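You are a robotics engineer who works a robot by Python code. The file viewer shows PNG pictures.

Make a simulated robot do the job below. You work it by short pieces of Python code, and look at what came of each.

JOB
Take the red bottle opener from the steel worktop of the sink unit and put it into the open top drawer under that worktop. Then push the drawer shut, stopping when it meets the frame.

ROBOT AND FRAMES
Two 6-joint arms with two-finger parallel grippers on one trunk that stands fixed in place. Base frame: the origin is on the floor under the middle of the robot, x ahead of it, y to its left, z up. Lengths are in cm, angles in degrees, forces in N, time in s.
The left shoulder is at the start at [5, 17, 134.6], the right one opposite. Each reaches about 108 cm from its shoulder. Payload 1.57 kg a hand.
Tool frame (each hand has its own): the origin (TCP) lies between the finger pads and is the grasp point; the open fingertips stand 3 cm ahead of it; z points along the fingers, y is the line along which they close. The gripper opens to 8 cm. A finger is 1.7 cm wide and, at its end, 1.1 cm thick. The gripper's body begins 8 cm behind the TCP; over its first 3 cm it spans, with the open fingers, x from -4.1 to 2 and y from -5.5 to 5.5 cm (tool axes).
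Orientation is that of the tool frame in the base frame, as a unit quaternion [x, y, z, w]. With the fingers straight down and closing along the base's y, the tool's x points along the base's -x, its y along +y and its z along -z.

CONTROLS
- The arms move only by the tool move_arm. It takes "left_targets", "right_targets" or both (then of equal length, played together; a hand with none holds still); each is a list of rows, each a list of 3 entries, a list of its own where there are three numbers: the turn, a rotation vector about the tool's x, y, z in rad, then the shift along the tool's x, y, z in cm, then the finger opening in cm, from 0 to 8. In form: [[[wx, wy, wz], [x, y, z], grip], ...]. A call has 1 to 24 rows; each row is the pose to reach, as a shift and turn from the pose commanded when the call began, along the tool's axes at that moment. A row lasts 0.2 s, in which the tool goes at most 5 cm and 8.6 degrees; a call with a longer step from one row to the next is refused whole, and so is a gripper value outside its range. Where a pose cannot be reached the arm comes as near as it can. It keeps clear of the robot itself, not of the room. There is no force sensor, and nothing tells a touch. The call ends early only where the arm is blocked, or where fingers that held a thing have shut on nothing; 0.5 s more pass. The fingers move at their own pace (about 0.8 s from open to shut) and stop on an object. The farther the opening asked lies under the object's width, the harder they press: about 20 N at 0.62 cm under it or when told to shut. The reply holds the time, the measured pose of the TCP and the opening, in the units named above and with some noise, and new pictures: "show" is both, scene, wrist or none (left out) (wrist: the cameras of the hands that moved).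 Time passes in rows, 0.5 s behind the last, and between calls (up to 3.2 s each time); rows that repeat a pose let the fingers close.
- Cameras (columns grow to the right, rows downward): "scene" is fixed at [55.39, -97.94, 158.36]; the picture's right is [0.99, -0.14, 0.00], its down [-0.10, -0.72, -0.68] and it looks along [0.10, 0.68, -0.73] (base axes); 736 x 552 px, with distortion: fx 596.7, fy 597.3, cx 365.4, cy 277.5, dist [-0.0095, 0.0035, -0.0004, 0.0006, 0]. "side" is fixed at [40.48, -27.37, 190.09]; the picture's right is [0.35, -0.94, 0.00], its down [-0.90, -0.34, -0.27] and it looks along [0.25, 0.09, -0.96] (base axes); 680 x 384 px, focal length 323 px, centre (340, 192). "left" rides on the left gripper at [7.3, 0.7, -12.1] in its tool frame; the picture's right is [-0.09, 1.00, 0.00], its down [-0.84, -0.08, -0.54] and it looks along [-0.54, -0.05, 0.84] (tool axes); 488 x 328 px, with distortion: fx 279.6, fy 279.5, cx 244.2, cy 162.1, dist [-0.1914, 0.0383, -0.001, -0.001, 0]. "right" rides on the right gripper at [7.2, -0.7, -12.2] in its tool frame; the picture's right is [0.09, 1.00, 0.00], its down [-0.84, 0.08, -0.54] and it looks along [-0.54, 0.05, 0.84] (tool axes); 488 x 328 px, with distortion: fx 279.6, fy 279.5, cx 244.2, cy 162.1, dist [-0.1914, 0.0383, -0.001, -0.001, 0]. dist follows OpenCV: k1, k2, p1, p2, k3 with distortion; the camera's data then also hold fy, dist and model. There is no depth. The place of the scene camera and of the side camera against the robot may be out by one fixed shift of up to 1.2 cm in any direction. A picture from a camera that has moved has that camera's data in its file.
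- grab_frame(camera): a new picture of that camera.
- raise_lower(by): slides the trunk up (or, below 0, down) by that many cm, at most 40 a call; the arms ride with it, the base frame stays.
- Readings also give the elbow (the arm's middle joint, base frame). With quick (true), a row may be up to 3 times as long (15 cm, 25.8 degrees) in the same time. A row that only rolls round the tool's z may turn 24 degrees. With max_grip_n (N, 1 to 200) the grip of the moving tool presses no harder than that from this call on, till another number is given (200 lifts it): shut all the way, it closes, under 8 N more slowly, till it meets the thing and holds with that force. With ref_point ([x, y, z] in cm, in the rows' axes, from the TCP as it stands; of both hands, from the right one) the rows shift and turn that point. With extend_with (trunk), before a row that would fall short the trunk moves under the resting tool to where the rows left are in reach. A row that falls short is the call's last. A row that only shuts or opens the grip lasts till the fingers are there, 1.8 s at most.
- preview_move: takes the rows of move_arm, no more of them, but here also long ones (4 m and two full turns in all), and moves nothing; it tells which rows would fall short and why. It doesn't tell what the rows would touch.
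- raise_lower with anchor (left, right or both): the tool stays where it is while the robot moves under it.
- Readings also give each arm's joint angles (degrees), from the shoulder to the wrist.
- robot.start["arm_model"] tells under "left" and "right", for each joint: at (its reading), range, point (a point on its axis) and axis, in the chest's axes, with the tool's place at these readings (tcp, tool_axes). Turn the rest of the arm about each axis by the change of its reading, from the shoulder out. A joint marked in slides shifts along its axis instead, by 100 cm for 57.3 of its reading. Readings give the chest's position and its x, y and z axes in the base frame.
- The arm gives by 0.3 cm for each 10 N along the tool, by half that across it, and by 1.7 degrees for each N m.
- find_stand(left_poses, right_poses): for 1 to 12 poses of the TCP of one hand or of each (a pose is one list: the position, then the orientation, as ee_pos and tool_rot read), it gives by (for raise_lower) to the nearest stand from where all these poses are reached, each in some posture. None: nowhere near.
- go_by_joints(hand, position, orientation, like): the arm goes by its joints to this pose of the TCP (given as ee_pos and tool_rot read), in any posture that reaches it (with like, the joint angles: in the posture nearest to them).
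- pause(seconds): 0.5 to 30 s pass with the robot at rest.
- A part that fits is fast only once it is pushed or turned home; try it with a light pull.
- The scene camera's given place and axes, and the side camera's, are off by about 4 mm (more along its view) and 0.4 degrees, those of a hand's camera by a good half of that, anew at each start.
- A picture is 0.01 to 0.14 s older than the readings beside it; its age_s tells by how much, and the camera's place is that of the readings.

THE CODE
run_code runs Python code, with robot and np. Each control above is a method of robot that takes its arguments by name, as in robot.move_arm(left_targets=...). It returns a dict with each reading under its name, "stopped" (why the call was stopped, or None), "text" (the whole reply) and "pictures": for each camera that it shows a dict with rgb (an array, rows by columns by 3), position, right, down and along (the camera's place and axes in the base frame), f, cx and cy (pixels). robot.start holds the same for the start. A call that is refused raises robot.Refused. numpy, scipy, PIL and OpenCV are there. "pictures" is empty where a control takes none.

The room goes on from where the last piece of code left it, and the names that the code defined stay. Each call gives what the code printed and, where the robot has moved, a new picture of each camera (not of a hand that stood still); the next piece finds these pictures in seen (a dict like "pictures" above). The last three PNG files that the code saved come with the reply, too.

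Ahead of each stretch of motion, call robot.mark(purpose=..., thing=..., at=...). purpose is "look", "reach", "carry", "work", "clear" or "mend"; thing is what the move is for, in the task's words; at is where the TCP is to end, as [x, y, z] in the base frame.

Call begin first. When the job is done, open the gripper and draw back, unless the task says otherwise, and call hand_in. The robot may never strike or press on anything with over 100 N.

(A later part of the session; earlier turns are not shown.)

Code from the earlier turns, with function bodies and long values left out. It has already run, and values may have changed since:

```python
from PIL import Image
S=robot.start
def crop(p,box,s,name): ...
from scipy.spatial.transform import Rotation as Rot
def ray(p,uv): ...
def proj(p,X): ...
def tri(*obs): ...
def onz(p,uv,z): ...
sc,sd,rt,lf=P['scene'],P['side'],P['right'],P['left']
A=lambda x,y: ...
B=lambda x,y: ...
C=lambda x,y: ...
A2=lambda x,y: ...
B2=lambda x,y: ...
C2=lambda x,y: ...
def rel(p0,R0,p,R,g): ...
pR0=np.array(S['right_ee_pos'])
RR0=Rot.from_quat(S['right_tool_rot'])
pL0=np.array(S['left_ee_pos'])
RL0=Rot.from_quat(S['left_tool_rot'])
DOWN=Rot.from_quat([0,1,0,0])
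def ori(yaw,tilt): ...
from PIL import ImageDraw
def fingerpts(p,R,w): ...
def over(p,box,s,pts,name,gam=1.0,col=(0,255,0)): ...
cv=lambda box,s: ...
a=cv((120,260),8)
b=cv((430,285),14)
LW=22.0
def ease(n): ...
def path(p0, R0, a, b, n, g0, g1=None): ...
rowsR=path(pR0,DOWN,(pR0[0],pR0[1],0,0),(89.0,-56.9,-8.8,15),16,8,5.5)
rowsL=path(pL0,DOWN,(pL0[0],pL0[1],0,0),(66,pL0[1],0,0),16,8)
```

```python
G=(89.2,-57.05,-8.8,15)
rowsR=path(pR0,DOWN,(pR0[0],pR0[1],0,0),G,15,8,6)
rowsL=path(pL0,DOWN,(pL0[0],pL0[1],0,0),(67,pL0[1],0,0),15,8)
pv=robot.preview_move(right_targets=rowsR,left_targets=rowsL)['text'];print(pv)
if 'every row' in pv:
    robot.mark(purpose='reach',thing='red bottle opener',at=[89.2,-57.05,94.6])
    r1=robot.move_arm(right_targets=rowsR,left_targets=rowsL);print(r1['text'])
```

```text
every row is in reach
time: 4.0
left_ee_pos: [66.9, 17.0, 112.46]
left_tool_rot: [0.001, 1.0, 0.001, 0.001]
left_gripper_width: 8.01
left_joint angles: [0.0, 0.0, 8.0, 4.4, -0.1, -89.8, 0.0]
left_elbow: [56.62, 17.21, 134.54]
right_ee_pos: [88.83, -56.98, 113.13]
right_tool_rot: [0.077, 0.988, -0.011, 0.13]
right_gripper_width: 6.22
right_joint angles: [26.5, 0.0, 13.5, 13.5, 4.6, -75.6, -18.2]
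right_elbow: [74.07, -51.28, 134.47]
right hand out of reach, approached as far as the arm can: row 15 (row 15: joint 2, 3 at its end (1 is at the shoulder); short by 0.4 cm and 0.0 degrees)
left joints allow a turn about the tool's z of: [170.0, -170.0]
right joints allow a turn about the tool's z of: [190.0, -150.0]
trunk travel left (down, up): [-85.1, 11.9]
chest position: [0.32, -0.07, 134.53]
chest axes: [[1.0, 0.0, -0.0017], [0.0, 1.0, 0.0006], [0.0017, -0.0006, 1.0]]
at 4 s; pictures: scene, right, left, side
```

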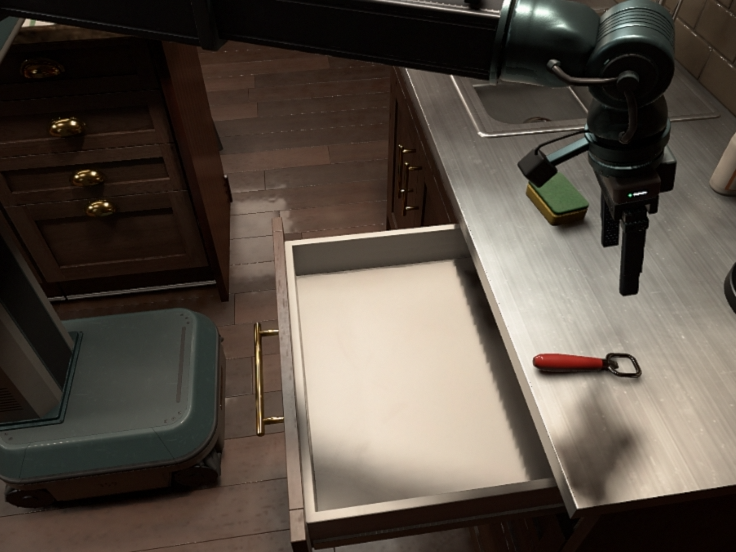

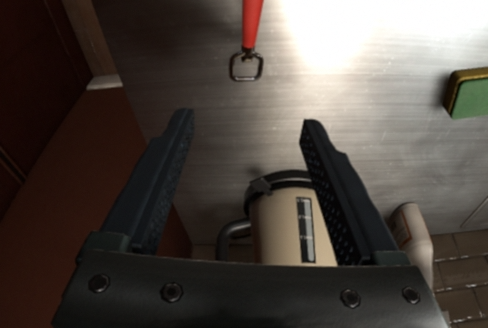

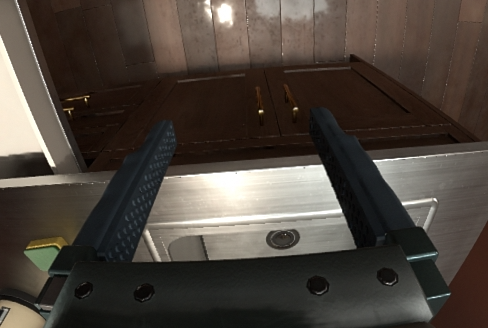

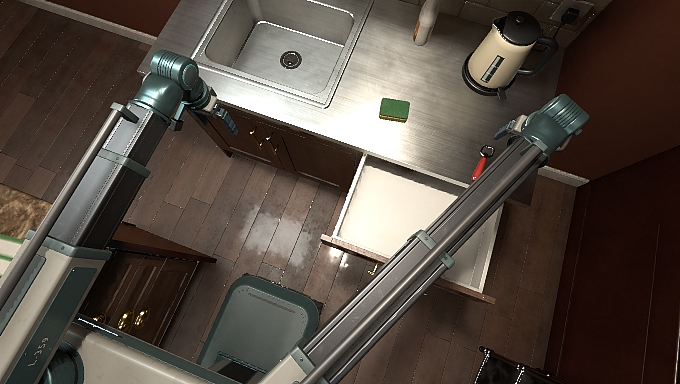

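```python
V1=dict(seen)
def pose(r,h='right'): return np.array(r[h+'_ee_pos']),Rot.from_quat(r[h+'_tool_rot'])
p1,R1=pose(r1)
over(V1['right'],(200,0,300,100),9,[],'a.png',.7)
over(V1['scene'],(580,200,670,310),9,fingerpts(p1,R1,6.5),'b.png',.6)
over(V1['side'],(470,105,540,185),12,fingerpts(p1,R1,6.5),'c.png',.6)
print({k:v for k,v in V1['right'].items() if k!='rgb'})
```

```text
{'position': array([ 78.8 , -55.96, 122.79]), 'right': array([ 0.068 ,  0.9974, -0.0254]), 'down': array([ 0.6721, -0.0269,  0.7399]), 'along': array([ 0.7373, -0.0675, -0.6721]), 'f': 279.6, 'cx': 244.2, 'cy': 162.1, 'fy': 279.5, 'dist': array([-0.1914,  0.0383, -0.001 , -0.001 ,  0.    ]), 'model': 'radial', 'age_s': 0.047}
at 4 s; pictures: a.png, b.png, c.png
```

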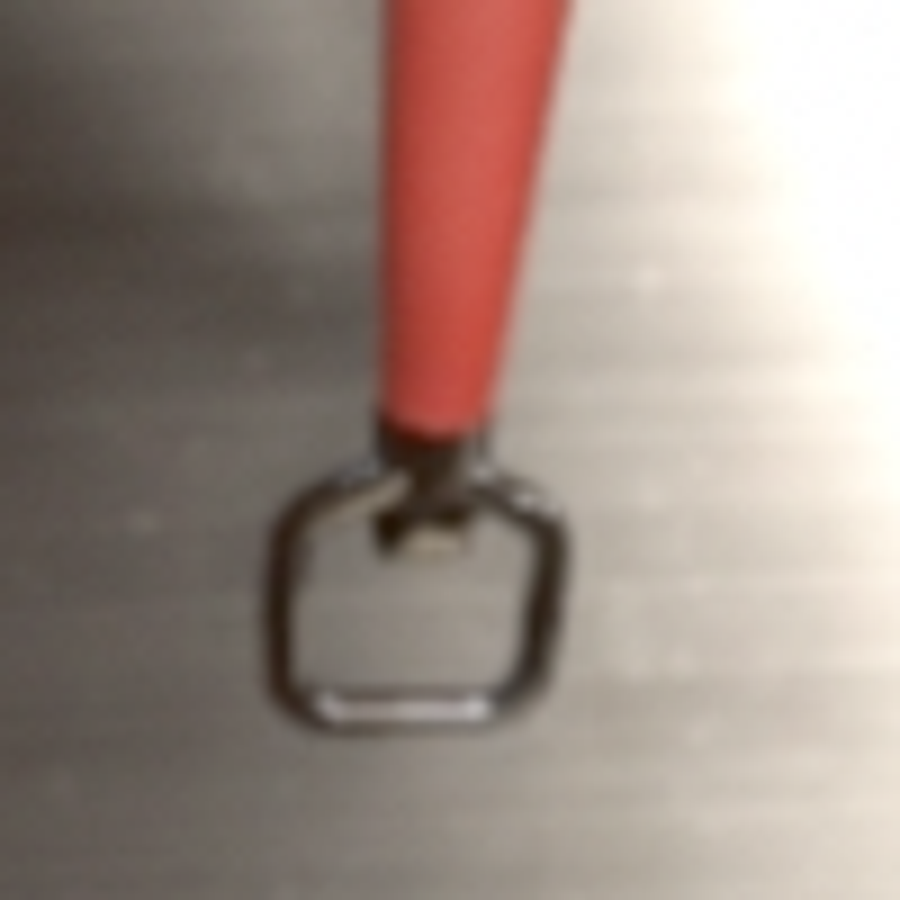

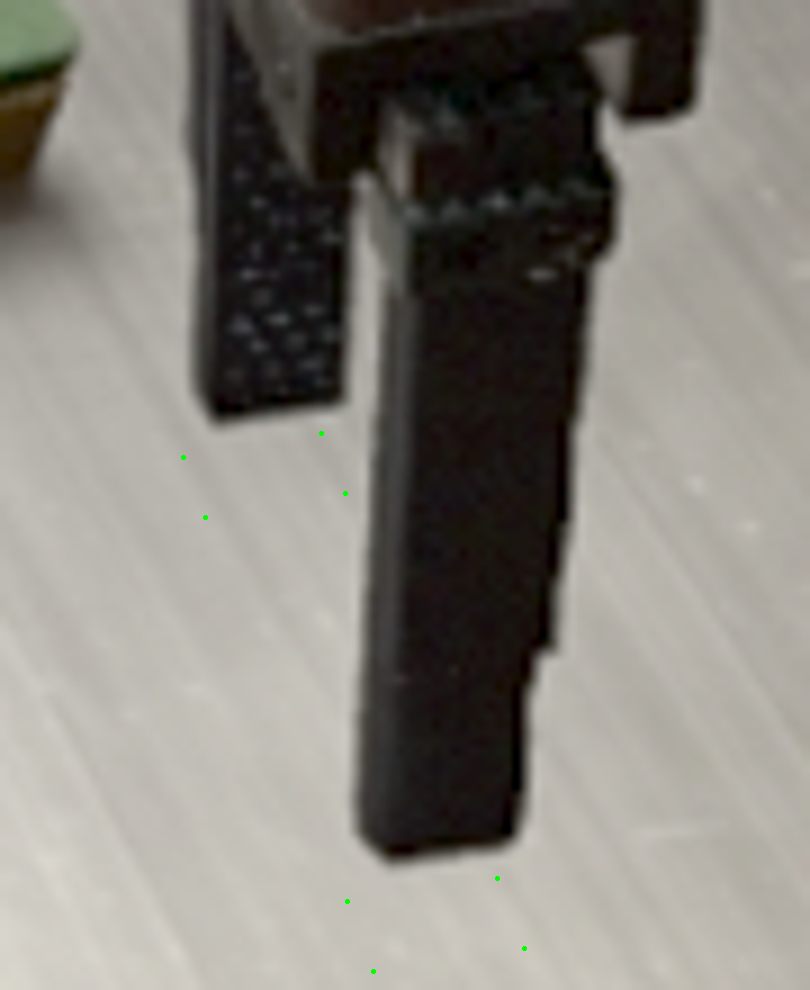

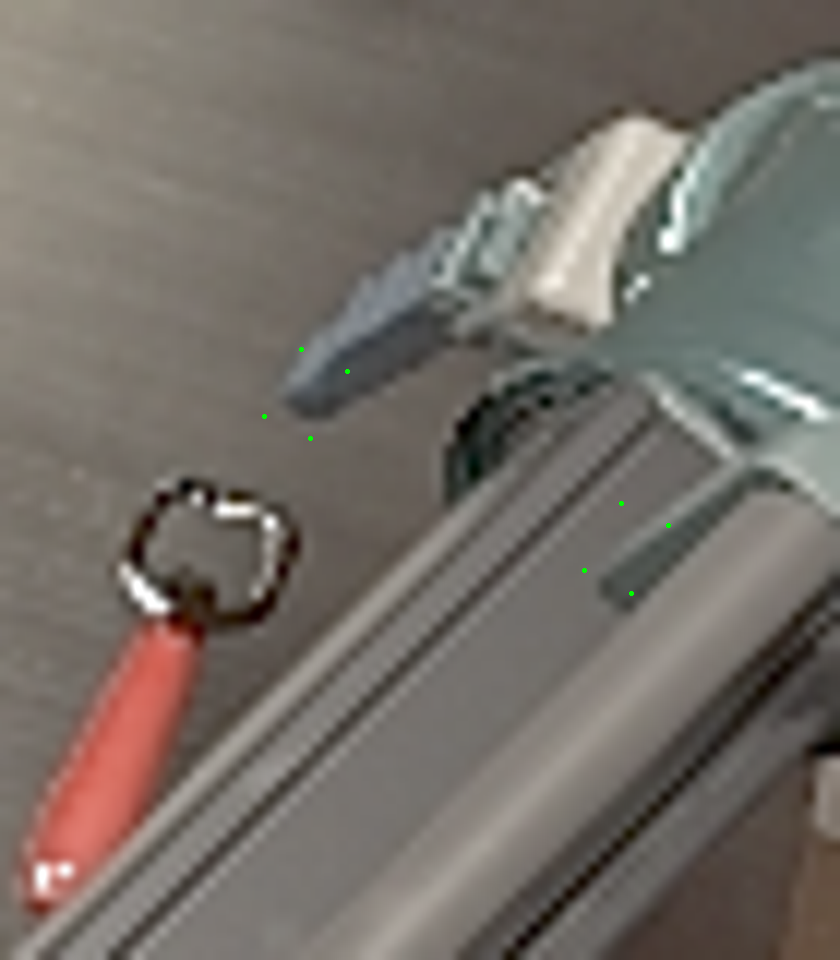

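```python
a=cv((580,200),9);b=cv((470,105),12);w=cv((200,0),9)
tip=p1+R1.apply([0,3.25,3])
Xs,e=tri((sc,a(278,412)),(sd,b(338,385)))
print(Xs,e,tip,Xs-tip)
def shifted(p,d):
    q=dict(p);q['position']=np.array(p['position'])-d;return q
off=Xs-tip
sc2,sd2=shifted(sc,off),shifted(sd,off)
W=V1['right']
print('neck',tri((sc2,A(615,322)),(sd2,B(402,338))),tri((sc2,A(615,322)),(sd2,B(402,338)),(W,w(436,418))),tri((sc2,A(615,322)),(W,w(436,418))))
print('end',tri((sc2,A(820,330)),(sd2,B(445,243))),tri((sc2,A(820,330)),(sd2,B(445,243)),(W,w(405,714))),tri((sc2,A(820,330)),(W,w(405,714))))
for z in (91,91.5,92,92.5,93): print(z,onz(W,w(436,418),z),onz(W,w(405,714),z),onz(W,w(384,5),z),onz(W,w(572,5),z))
print('corner',tri((sc2,(576.5,508)),(sd2,B(815,768))))
print('tip centre',p1+R1.apply([0,0,3]),'pad',p1+R1.apply([0,0,2.3]))
# worktop edge from the two left-hand pictures and the first right-hand picture
over(lf,(180,60,320,120),7,[],'a.png',.8)
over(V1['left'],(180,140,320,200),7,[],'b.png',.8)
```

```text
[ 89.84 -53.55 111.56] [0.03, 0.03] [ 90.10049807 -53.89474226 110.22663655] [-0.26049807  0.34474226  1.33336345]
neck (array([ 93.12, -57.59,  91.8 ]), [0.02, 0.02]) (array([ 93.08, -57.47,  91.72]), [0.13, 0.14, 0.25]) (array([ 93.24, -57.32,  91.34]), [0.15, 0.15])
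end (array([ 97.56, -58.3 ,  91.5 ]), [0.14, 0.14]) (array([ 97.58, -58.18,  91.4 ]), [0.19, 0.17, 0.19]) (array([ 97.84, -58.03,  91.07]), [0.13, 0.13])
91 [ 93.23 -57.31  91.  ] [ 97.74 -58.02  91.  ] [ 87.78 -57.59  91.  ] [ 87.9  -55.35  91.  ]
91.5 [ 93.   -57.28  91.5 ] [ 97.44 -57.99  91.5 ] [ 87.64 -57.57  91.5 ] [ 87.75 -55.36  91.5 ]
92 [ 92.77 -57.26  92.  ] [ 97.14 -57.96  92.  ] [ 87.5  -57.54  92.  ] [ 87.61 -55.37  92.  ]
92.5 [ 92.55 -57.24  92.5 ] [ 96.84 -57.93  92.5 ] [ 87.35 -57.52  92.5 ] [ 87.47 -55.38  92.5 ]
93 [ 92.32 -57.22  93.  ] [ 96.54 -57.89  93.  ] [ 87.21 -57.49  93.  ] [ 87.32 -55.39  93.  ]
corner (array([ 83.02, -75.1 ,  90.65]), [0.09, 0.09])
tip centre [ 89.59625222 -57.1053816  110.23221861] pad [ 89.41746004 -57.07612589 110.9083676 ]
at 4 s; pictures: a.png, b.png
```

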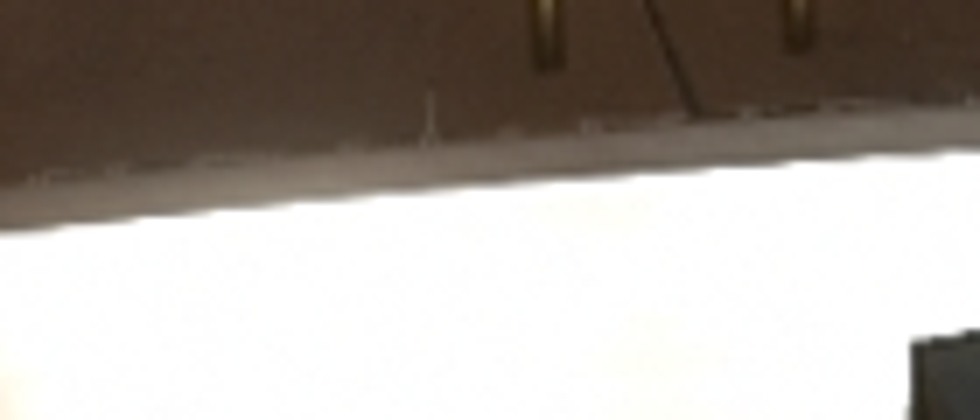

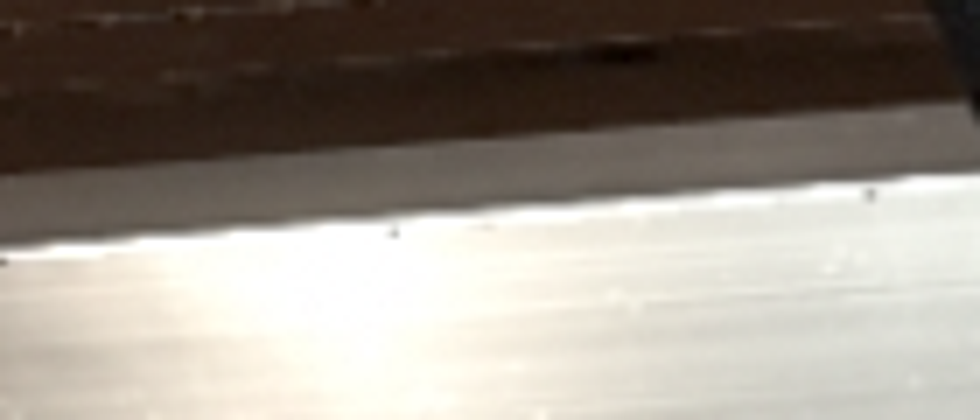

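```python
l0=cv((180,60),7);l1=cv((180,140),7)
for z in (90,90.5,91,91.5): print(z,onz(lf,l0(490,187),z),onz(V1['left'],l1(490,209),z))
robot.mark(purpose='reach',thing='red bottle opener',at=[88.8,-57.0,94.4])
r2=robot.raise_lower(by=-18.7);print(r2['text'])
```

```text
90 [82.88 17.39 90.  ] [83.4  16.24 90.  ]
90.5 [82.73 17.4  90.5 ] [83.06 16.26 90.5 ]
91 [82.57 17.4  91.  ] [82.72 16.28 91.  ]
91.5 [82.41 17.4  91.5 ] [82.38 16.3  91.5 ]
time: 6.6
left_ee_pos: [66.89, 17.13, 93.72]
left_tool_rot: [0.001, 1.0, 0.001, 0.001]
left_gripper_width: 8.01
left_joint angles: [0.0, 0.0, 8.0, 4.4, 0.0, -89.8, 0.0]
left_elbow: [56.88, 16.87, 115.86]
right_ee_pos: [88.82, -56.86, 94.5]
right_tool_rot: [0.077, 0.988, -0.011, 0.13]
right_gripper_width: 6.22
right_joint angles: [26.5, 0.0, 13.5, 13.5, 4.6, -75.6, -18.2]
right_elbow: [74.09, -51.57, 116.1]
trunk travel left (down, up): [-66.4, 30.6]
chest position: [0.17, -0.11, 115.87]
chest axes: [[1.0, 0.0, -0.0016], [0.0, 1.0, 0.0006], [0.0016, -0.0006, 1.0]]
at 7 s; pictures: scene, right, left, side
```

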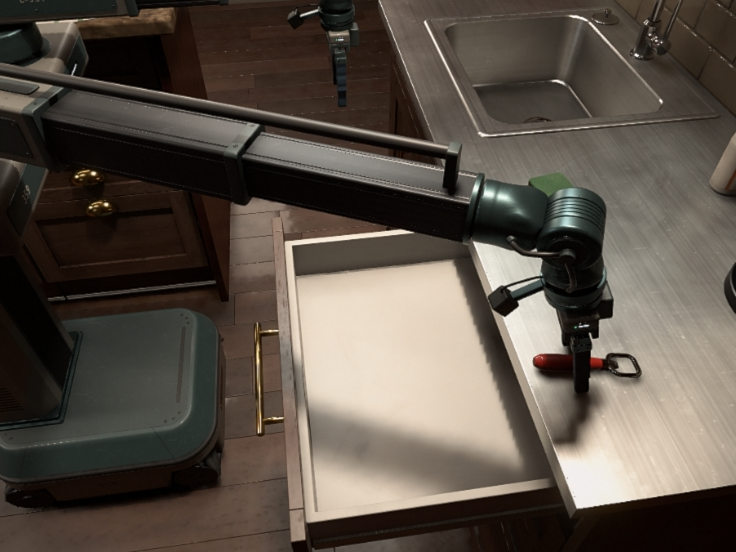

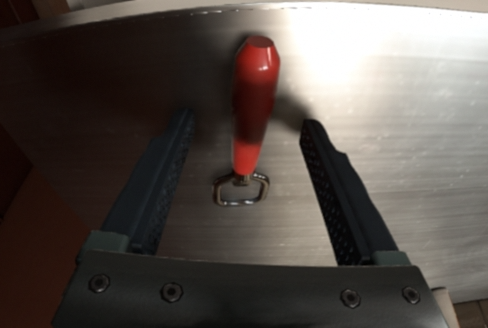

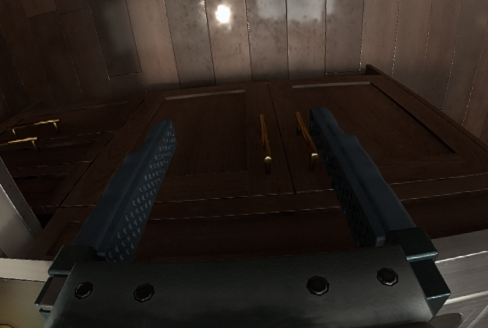

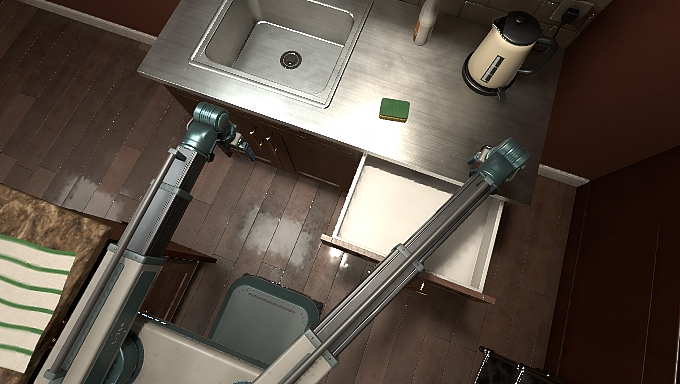

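```python
V2=dict(seen);p2,R2=pose(r2)
over(V2['right'],(160,20,340,220),5,[],'a.png',.6)
over(V2['scene'],(520,320,660,440),7,[],'b.png',.6)
W2=V2['right']
print('end',tri((W,w(405,714)),(W2,(238,202.5))))
print('neck',tri((W,w(436,418)),(W2,(242,171))))
print('butt',tri((sc2,A(203,308)),(W2,(259,41))))
print('tip',p2+R2.apply([0,0,3]))
```

```text
end (array([ 97.32, -58.03,  91.68]), [0.05, 0.05])
neck (array([ 92.57, -57.31,  92.43]), [0.07, 0.07])
butt (array([ 84.17, -55.99,  91.89]), [0.06, 0.06])
tip [ 89.58625222 -56.9853816   91.60221861]
at 7 s; pictures: a.png, b.png
```

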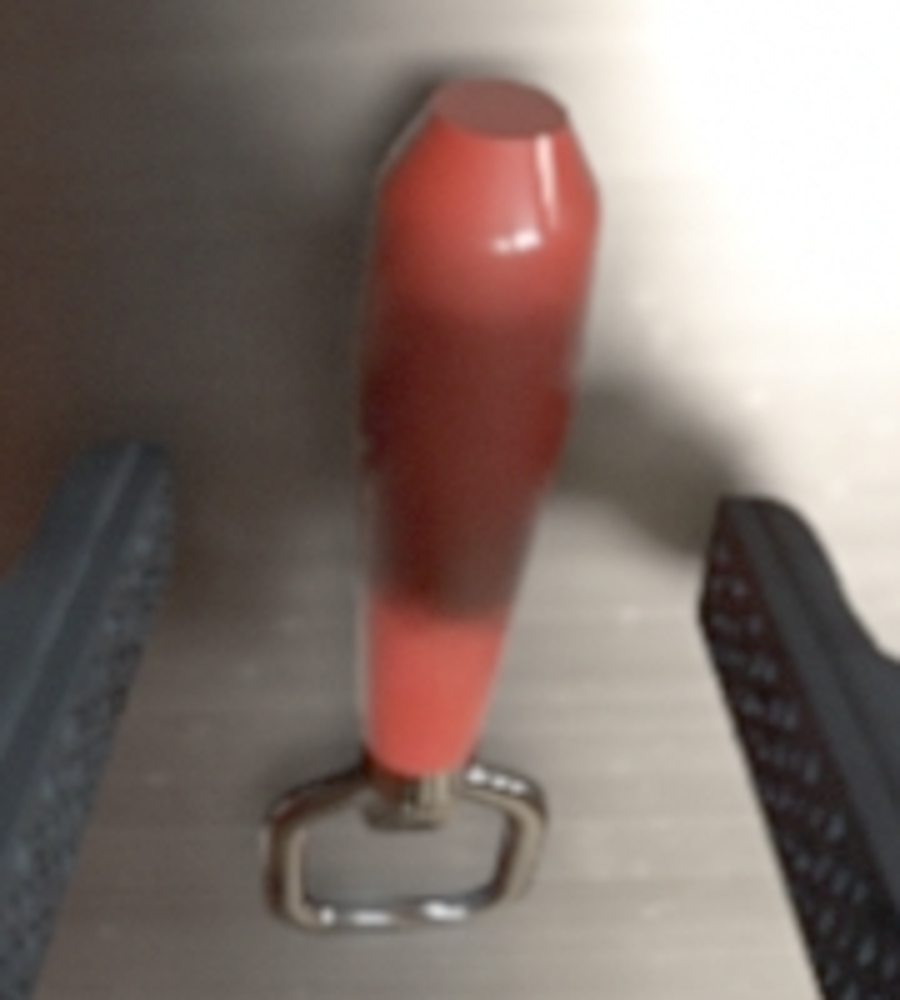

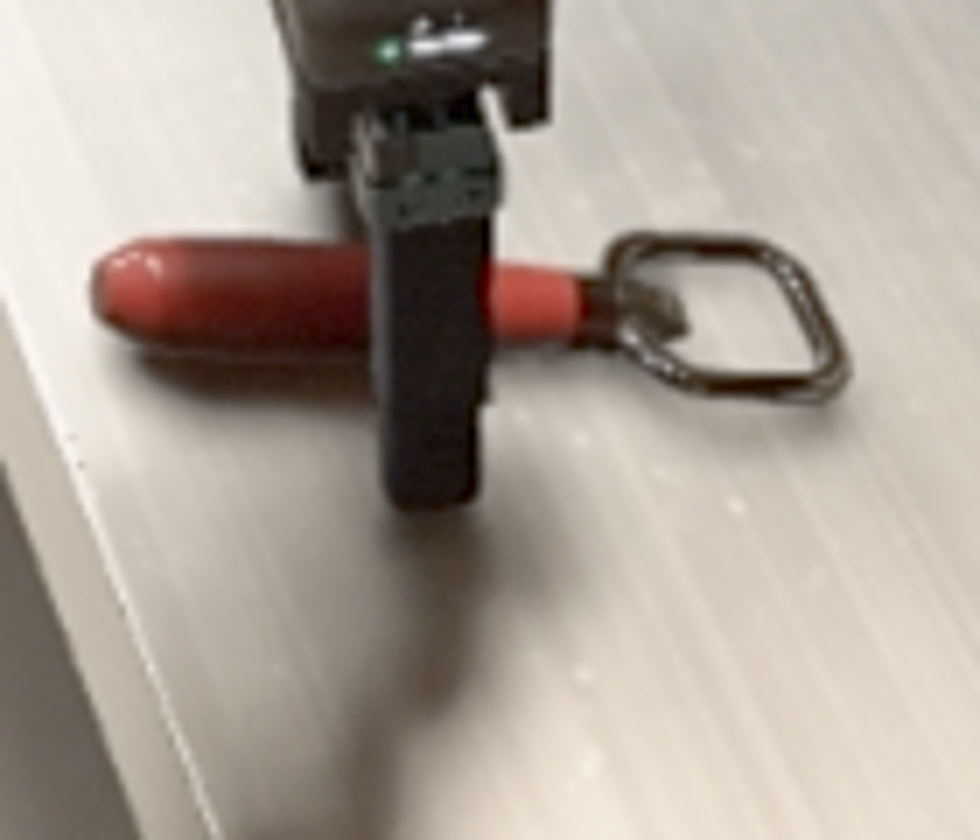

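```python
w2=cv((160,20),5);s2=cv((520,320),7)
print('neck centre',tri((W,w(436,412)),(W2,w2(422,745))),'top',tri((W,w(434,433)),(W2,w2(418,773))))
def onplane(p,uv,P0,n):
    o,v=ray(p,uv);return (o+v*((P0-o)@n)/(v@n)).round(2)
n=R2.apply([0,1,0])
print('near tip hover',onplane(sc2,a(450,855),p1+R1.apply([0,-4.2,0]),n),p1+R1.apply([0,-4.2,3]))
print('near tip now',onplane(sc2,s2(437,507),p2+R2.apply([0,-4.2,0]),n),p2+R2.apply([0,-4.2,3]))
for q in [(100,288),(365,297),(500,302),(580,309),(815,315)]:
    print(onplane(sc2,s2(*q),p2+R2.apply([0,0.17,0]),n))
```

```text
neck centre (array([ 92.61, -57.26,  92.18]), [0.01, 0.01]) top (array([ 92.71, -57.3 ,  92.57]), [0.02, 0.02])
near tip hover [ 88.97 -61.26 110.25] [ 88.94461144 -61.25451551 110.23943235]
near tip now [ 89.04 -61.15  91.33] [ 88.93461144 -61.13451551  91.60943235]
[ 84.29 -55.98  91.93]
[ 89.29 -56.77  91.72]
[ 91.84 -57.17  91.59]
[ 93.4  -57.41  91.39]
[ 97.84 -58.11  91.26]
at 7 s; pictures: none, as the robot has not moved
```

```python
robot.mark(purpose='reach',thing='red bottle opener',at=[88.8,-56.9,94.5])
r3=robot.move_arm(right_targets=[[[0,0,0],[0,0,0],0]]);print(r3['text'])
if 1.4<r3['right_gripper_width']<2.5:
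    robot.mark(purpose='carry',thing='red bottle opener',at=[66.5,-46,80.8])
    r4=robot.raise_lower(by=4);print(r4['text'])
```

```text
time: 7.5
left_ee_pos: [66.9, 17.12, 93.72]
left_tool_rot: [0.001, 1.0, 0.001, 0.001]
left_gripper_width: 8.01
left_joint angles: [0.0, 0.0, 8.0, 4.4, -0.1, -89.8, 0.0]
left_elbow: [56.88, 16.87, 115.86]
right_ee_pos: [88.81, -56.87, 94.5]
right_tool_rot: [0.077, 0.988, -0.01, 0.13]
right_gripper_width: 1.95
right_joint angles: [26.5, 0.0, 13.5, 13.5, 4.7, -75.6, -18.2]
right_elbow: [73.89, -51.46, 116.22]
right joints allow a turn about the tool's z of: [190.0, -150.0]
trunk travel left (down, up): [-66.4, 30.6]
chest position: [0.18, -0.11, 115.87]
chest axes: [[1.0, 0.0, -0.0017], [0.0, 1.0, 0.0006], [0.0017, -0.0006, 1.0]]
time: 8.7
left_ee_pos: [66.8, 17.08, 97.79]
left_tool_rot: [0.001, 1.0, 0.001, 0.001]
left_gripper_width: 8.01
left_joint angles: [0.1, 0.0, 8.0, 4.4, -0.1, -89.8, -0.1]
left_elbow: [56.8, 17.01, 119.89]
right_ee_pos: [88.71, -56.83, 98.33]
right_tool_rot: [0.077, 0.988, -0.01, 0.13]
right_gripper_width: 1.94
right_joint angles: [26.5, 0.0, 13.5, 13.5, 4.6, -75.6, -18.2]
right_elbow: [73.79, -51.4, 119.9]
trunk travel left (down, up): [-70.4, 26.6]
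chest position: [0.12, -0.21, 119.88]
chest axes: [[1.0, 0.0, -0.0018], [0.0, 1.0, 0.0006], [0.0018, -0.0006, 1.0]]
at 9 s; pictures: scene, right, left, side
```

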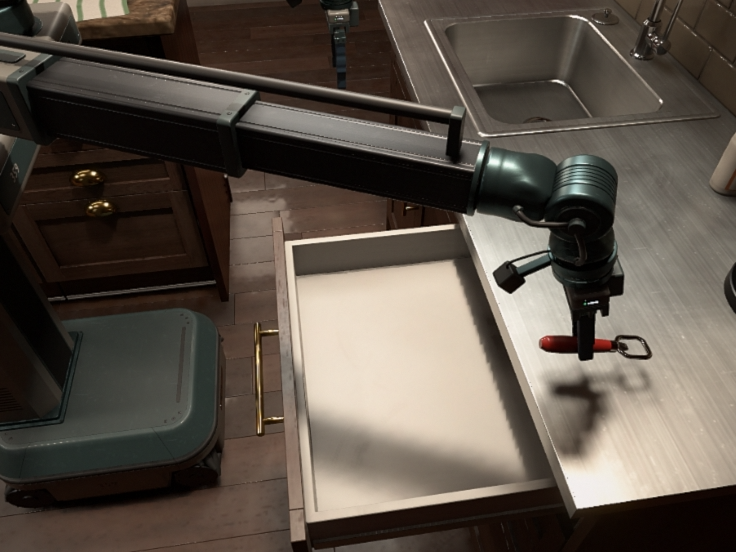

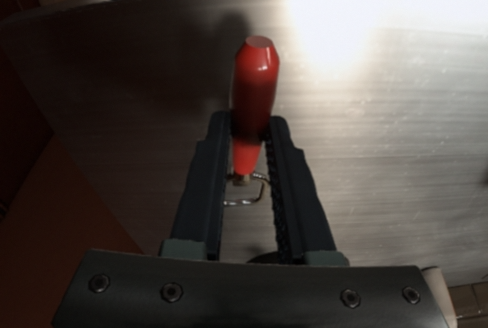

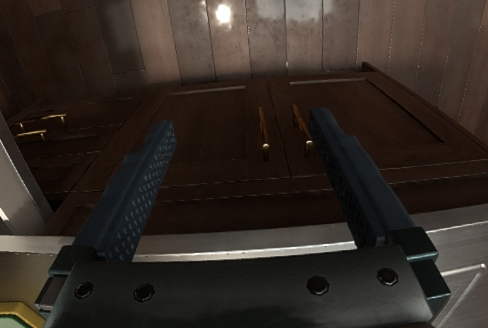

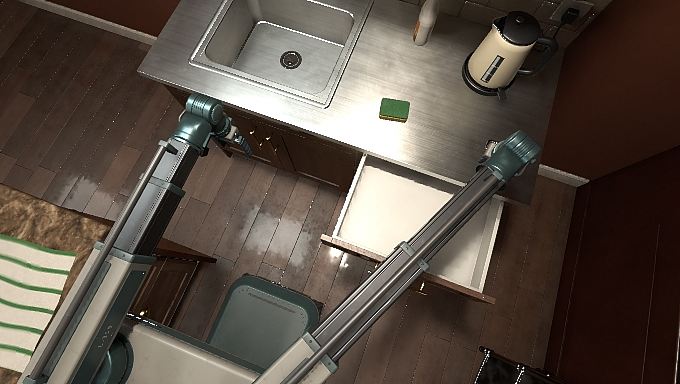

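```python
V4=dict(seen);p4,R4=pose(r4)
RG=ori(-8.8,15)
rows=path(p4,RG,(p4[0],p4[1],-8.8,15),(68.3,-46.5,-8.8,15),9,0)
pv=robot.preview_move(right_targets=rows)['text'];print(pv)
if 'every row' in pv:
    robot.mark(purpose='carry',thing='red bottle opener',at=[68.3,-46.5,80.3])
    r5=robot.move_arm(right_targets=rows);print(r5['text'])
```

```text
every row is in reach
time: 10.9
left_ee_pos: [66.78, 17.06, 97.82]
left_tool_rot: [0.001, 1.0, 0.001, 0.001]
left_gripper_width: 8.01
left_joint angles: [0.0, 0.0, 8.0, 4.4, -0.1, -89.9, 0.0]
left_elbow: [56.94, 17.06, 119.94]
right_ee_pos: [68.5, -46.61, 98.46]
right_tool_rot: [0.077, 0.988, -0.01, 0.13]
right_gripper_width: 1.94
right_joint angles: [26.4, 0.0, 7.0, 7.0, 4.6, -75.6, -18.1]
right_elbow: [53.86, -41.31, 119.9]
right joints allow a turn about the tool's z of: [190.0, -150.0]
trunk travel left (down, up): [-70.4, 26.6]
chest position: [0.08, -0.18, 119.88]
chest axes: [[1.0, 0.0, -0.0014], [0.0, 1.0, 0.0004], [0.0014, -0.0004, 1.0]]
at 11 s; pictures: scene, right, side
```

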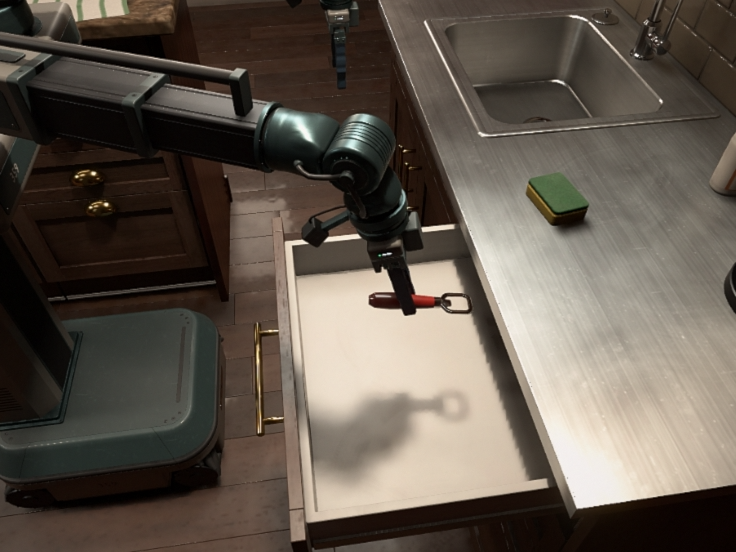

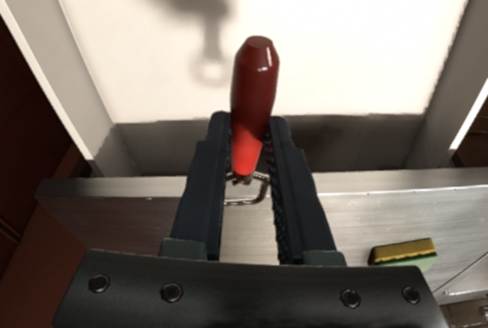

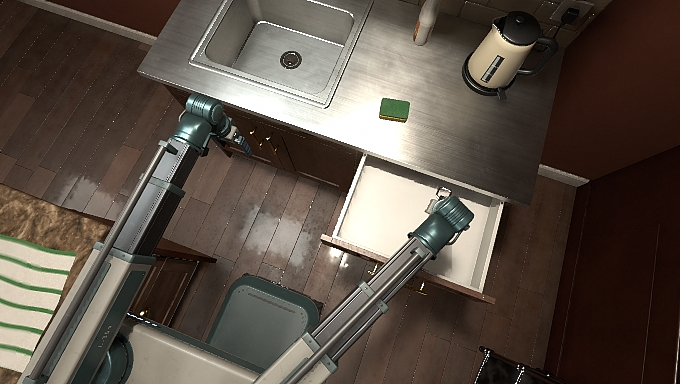

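```python
V5=dict(seen);p5,R5=pose(r5);W5=V5['right']
over(W5,(0,0,250,230),5,[],'a.png',1.3)
over(W5,(290,0,488,230),5,[],'b.png',1.0)
over(V5['scene'],(400,370,490,440),10,[],'c.png',1.3)
```

```text
at 11 s; pictures: a.png, b.png, c.png
```

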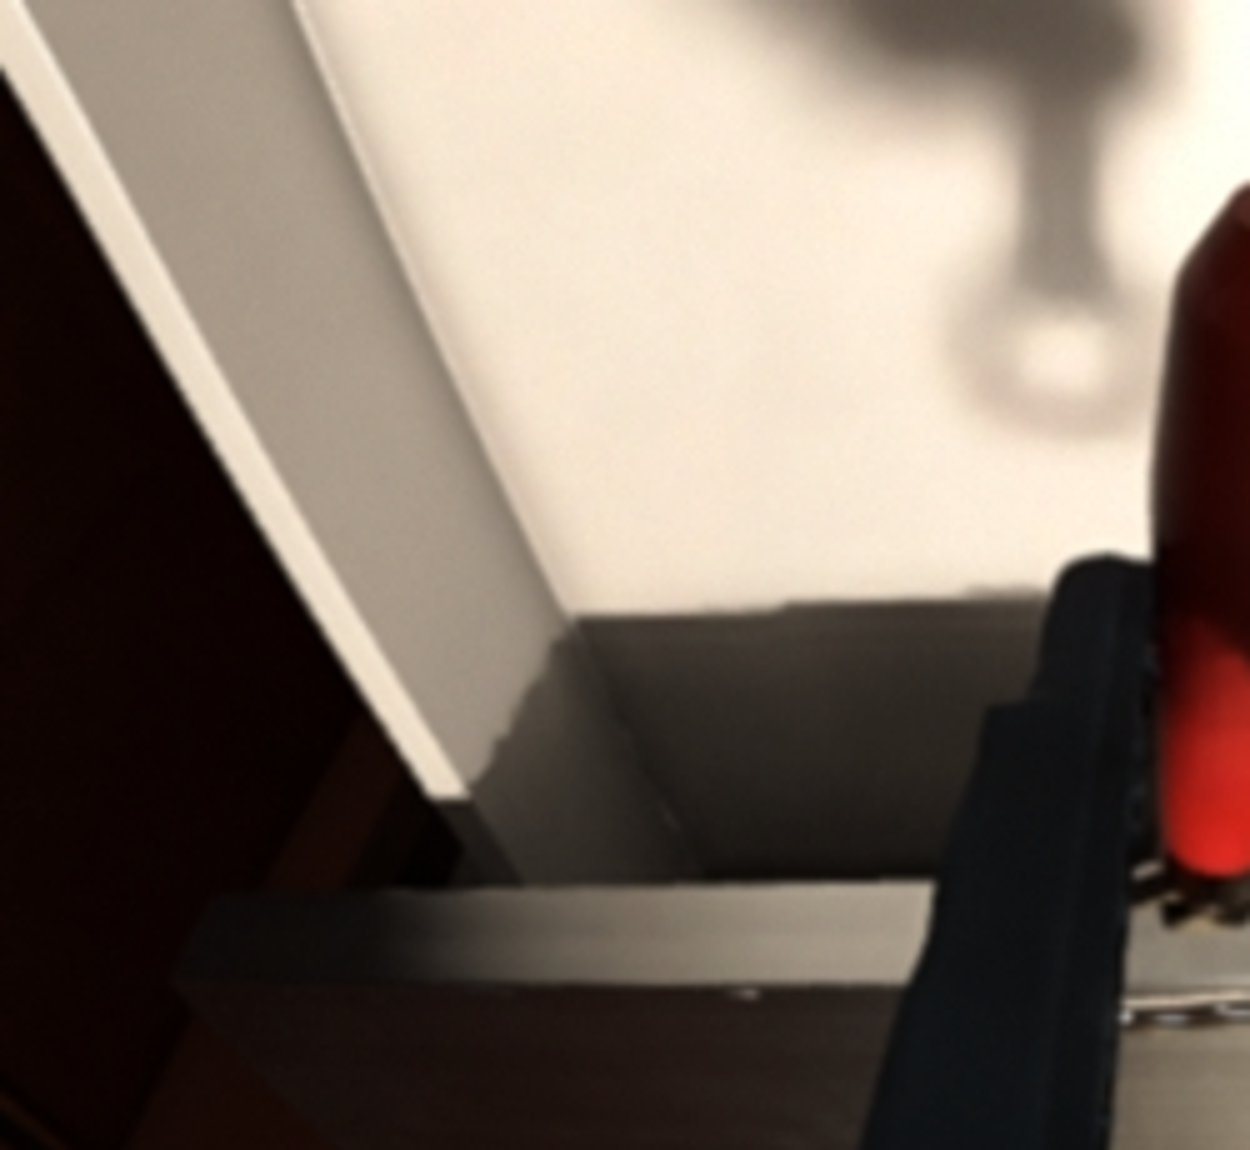

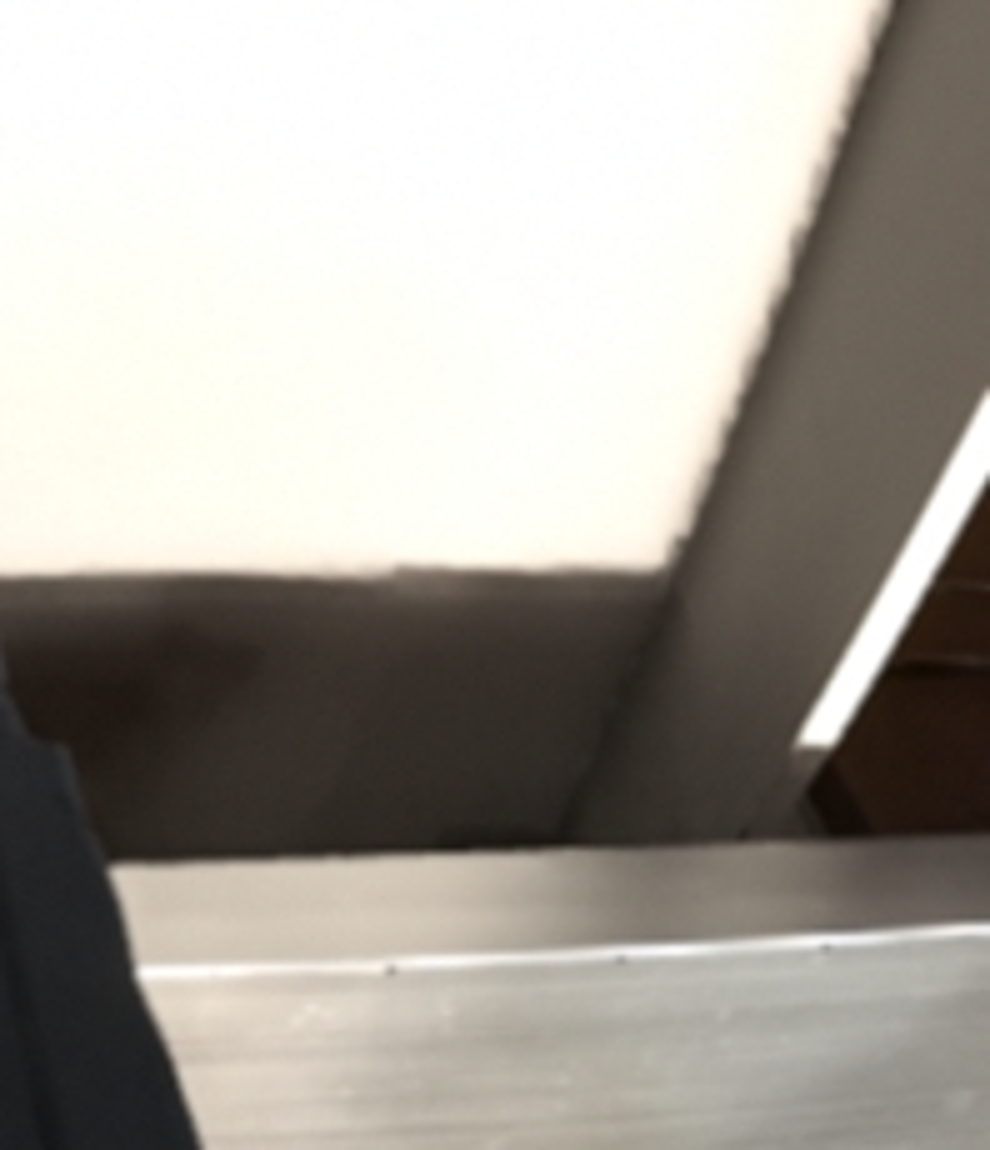

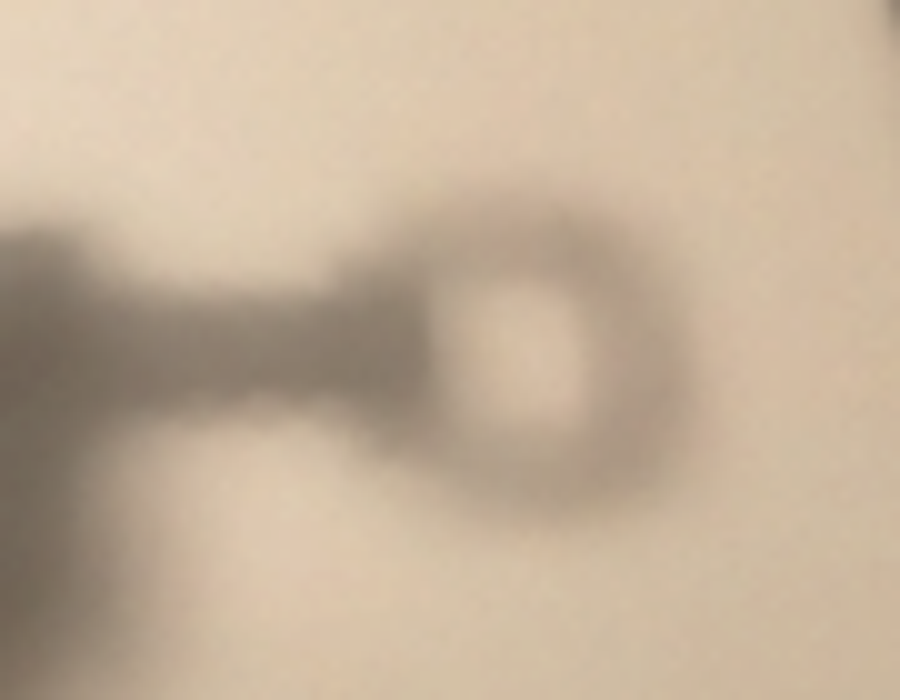

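```python
wa=cv((0,0),5);wb=cv((290,0),5);s5=cv((400,370),10)
print('shadow',tri((sc2,s5(522,358)),(W5,wa(1064,356))))
print('top corner',tri((sc2,B2(587,1236)),(W5,wa(172,980))),'under',tri((sc2,B2(565,1275)),(W5,wa(215,895))))
print('rim shadow R',tri((sc2,B2(465,1113)),(W5,wa(470,796))),'L',tri((sc2,B2(103,115)),(W5,wb(798,746))))
for z in (76,76.5,77,77.5):
    a_,b_=onz(W5,wa(572,618),z),onz(W5,wb(682,560),z);c_,d_=onz(W5,wa(294,3),z),onz(W5,wb(897,3),z)
    print(z,a_,b_,round(b_[1]-a_[1],2),c_,d_,round(d_[1]-c_[1],2))
for z in (84,84.5,85):
    a_,b_=onz(W5,wa(470,796),z),onz(W5,wb(798,746),z);print('rim',z,a_,b_,round(b_[1]-a_[1],2))
for z in (90.5,91,91.5):
    print('edge',z,onz(W5,wb(390,968),z),onz(W5,wa(745,990),z),onz(W2,(200,9),z))
```

```text
shadow (array([ 76.08, -51.69,  75.84]), [0.16, 0.16])
top corner (array([ 83.  , -75.09,  90.58]), [0.1, 0.1]) under (array([ 83.01, -75.15,  87.78]), [0.03, 0.03])
rim shadow R (array([ 83.26, -68.51,  84.11]), [0.07, 0.07]) L (array([ 83.44, -20.45,  83.98]), [0.16, 0.16])
76 [ 83.85 -68.57  76.  ] [ 83.56 -20.21  76.  ] 48.36 [ 64.5  -68.69  76.  ] [ 66.69 -20.32  76.  ] 48.37
76.5 [ 83.45 -68.21  76.5 ] [ 83.17 -20.6   76.5 ] 47.61 [ 64.41 -68.34  76.5 ] [ 66.56 -20.71  76.5 ] 47.63
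77 [ 83.06 -67.86  77.  ] [ 82.78 -20.99  77.  ] 46.87 [ 64.31 -67.98  77.  ] [ 66.44 -21.1   77.  ] 46.88
77.5 [ 82.66 -67.5   77.5 ] [ 82.38 -21.39  77.5 ] 46.11 [ 64.22 -67.62  77.5 ] [ 66.31 -21.49  77.5 ] 46.13
rim 84 [ 83.46 -68.62  84.  ] [ 83.55 -20.24  84.  ] 48.38
rim 84.5 [ 82.94 -68.15  84.5 ] [ 83.03 -20.76  84.5 ] 47.39
rim 85 [ 82.43 -67.67  85.  ] [ 82.51 -21.28  85.  ] 46.39
edge 90.5 [ 83.58 -33.94  90.5 ] [ 83.45 -58.68  90.5 ] [ 82.86 -58.74  90.5 ]
edge 91 [ 82.87 -34.27  91.  ] [ 82.75 -58.31  91.  ] [ 82.71 -58.64  91.  ]
edge 91.5 [ 82.16 -34.59  91.5 ] [ 82.04 -57.94  91.5 ] [ 82.56 -58.54  91.5 ]
at 11 s; pictures: none, as the robot has not moved
```

```python
robot.mark(purpose='carry',thing='red bottle opener',at=[68.5,-46.6,80.15])
r6=robot.raise_lower(by=-18.3);print(r6['text'])
```

```text
time: 13.5
left_ee_pos: [67.05, 17.0, 79.41]
left_tool_rot: [0.001, 1.0, 0.001, 0.001]
left_gripper_width: 8.01
left_joint angles: [0.0, 0.0, 8.0, 4.4, -0.1, -89.9, 0.0]
left_elbow: [56.7, 17.2, 101.55]
right_ee_pos: [68.36, -46.62, 80.12]
right_tool_rot: [0.077, 0.988, -0.01, 0.131]
right_gripper_width: 1.94
right_joint angles: [26.4, 0.0, 7.0, 7.0, 4.6, -75.5, -18.1]
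right_elbow: [53.81, -41.28, 101.59]
trunk travel left (down, up): [-52.1, 44.9]
chest position: [0.1, -0.03, 101.56]
chest axes: [[1.0, 0.0, -0.0014], [0.0, 1.0, 0.0005], [0.0014, -0.0005, 1.0]]
at 14 s; pictures: scene, right, left, side
```

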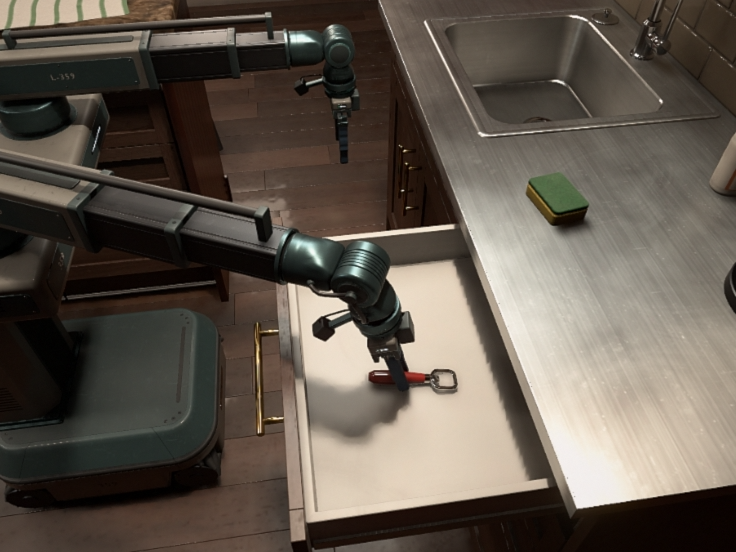

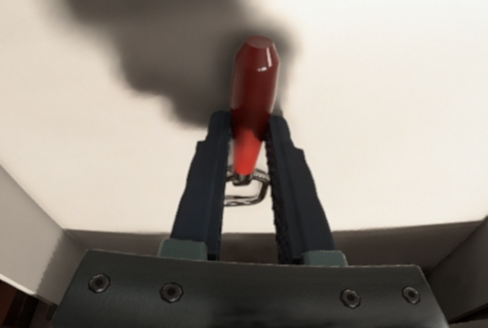

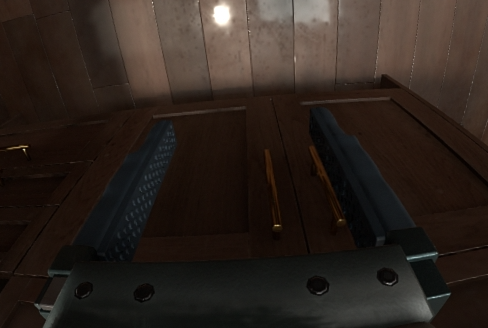

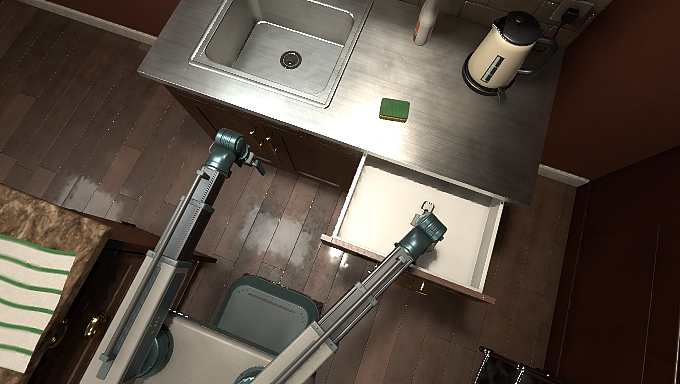

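```python
V6=dict(seen);p6,R6=pose(r6);W6=V6['right']
over(W6,(160,20,340,220),5,[],'a.png',.9)
over(V6['scene'],(350,340,480,420),8,[],'b.png',1)
over(W6,(0,150,488,300),3,[],'c.png',1)
print(tri((W5,wa(572,618)),(W6,(63,229))))
for z in (76,76.5,77,77.5):
    print(z,onz(W6,(63,229),z),onz(W5,wa(572,618),z),onz(W6,(350,231),z),onz(W5,wb(200,573),z))
```

```text
(array([ 82.83, -67.83,  77.18]), [0.14, 0.14])
76 [ 84.97 -69.96  76.  ] [ 83.85 -68.57  76.  ] [ 85.18 -36.62  76.  ] [ 83.93 -35.55  76.  ]
76.5 [ 84.02 -69.1   76.5 ] [ 83.45 -68.21  76.5 ] [ 84.22 -36.95  76.5 ] [ 83.54 -35.7   76.5 ]
77 [ 83.07 -68.23  77.  ] [ 83.06 -67.86  77.  ] [ 83.26 -37.28  77.  ] [ 83.14 -35.86  77.  ]
77.5 [ 82.12 -67.37  77.5 ] [ 82.66 -67.5   77.5 ] [ 82.3 -37.6  77.5] [ 82.74 -36.01  77.5 ]
at 14 s; pictures: a.png, b.png, c.png
```

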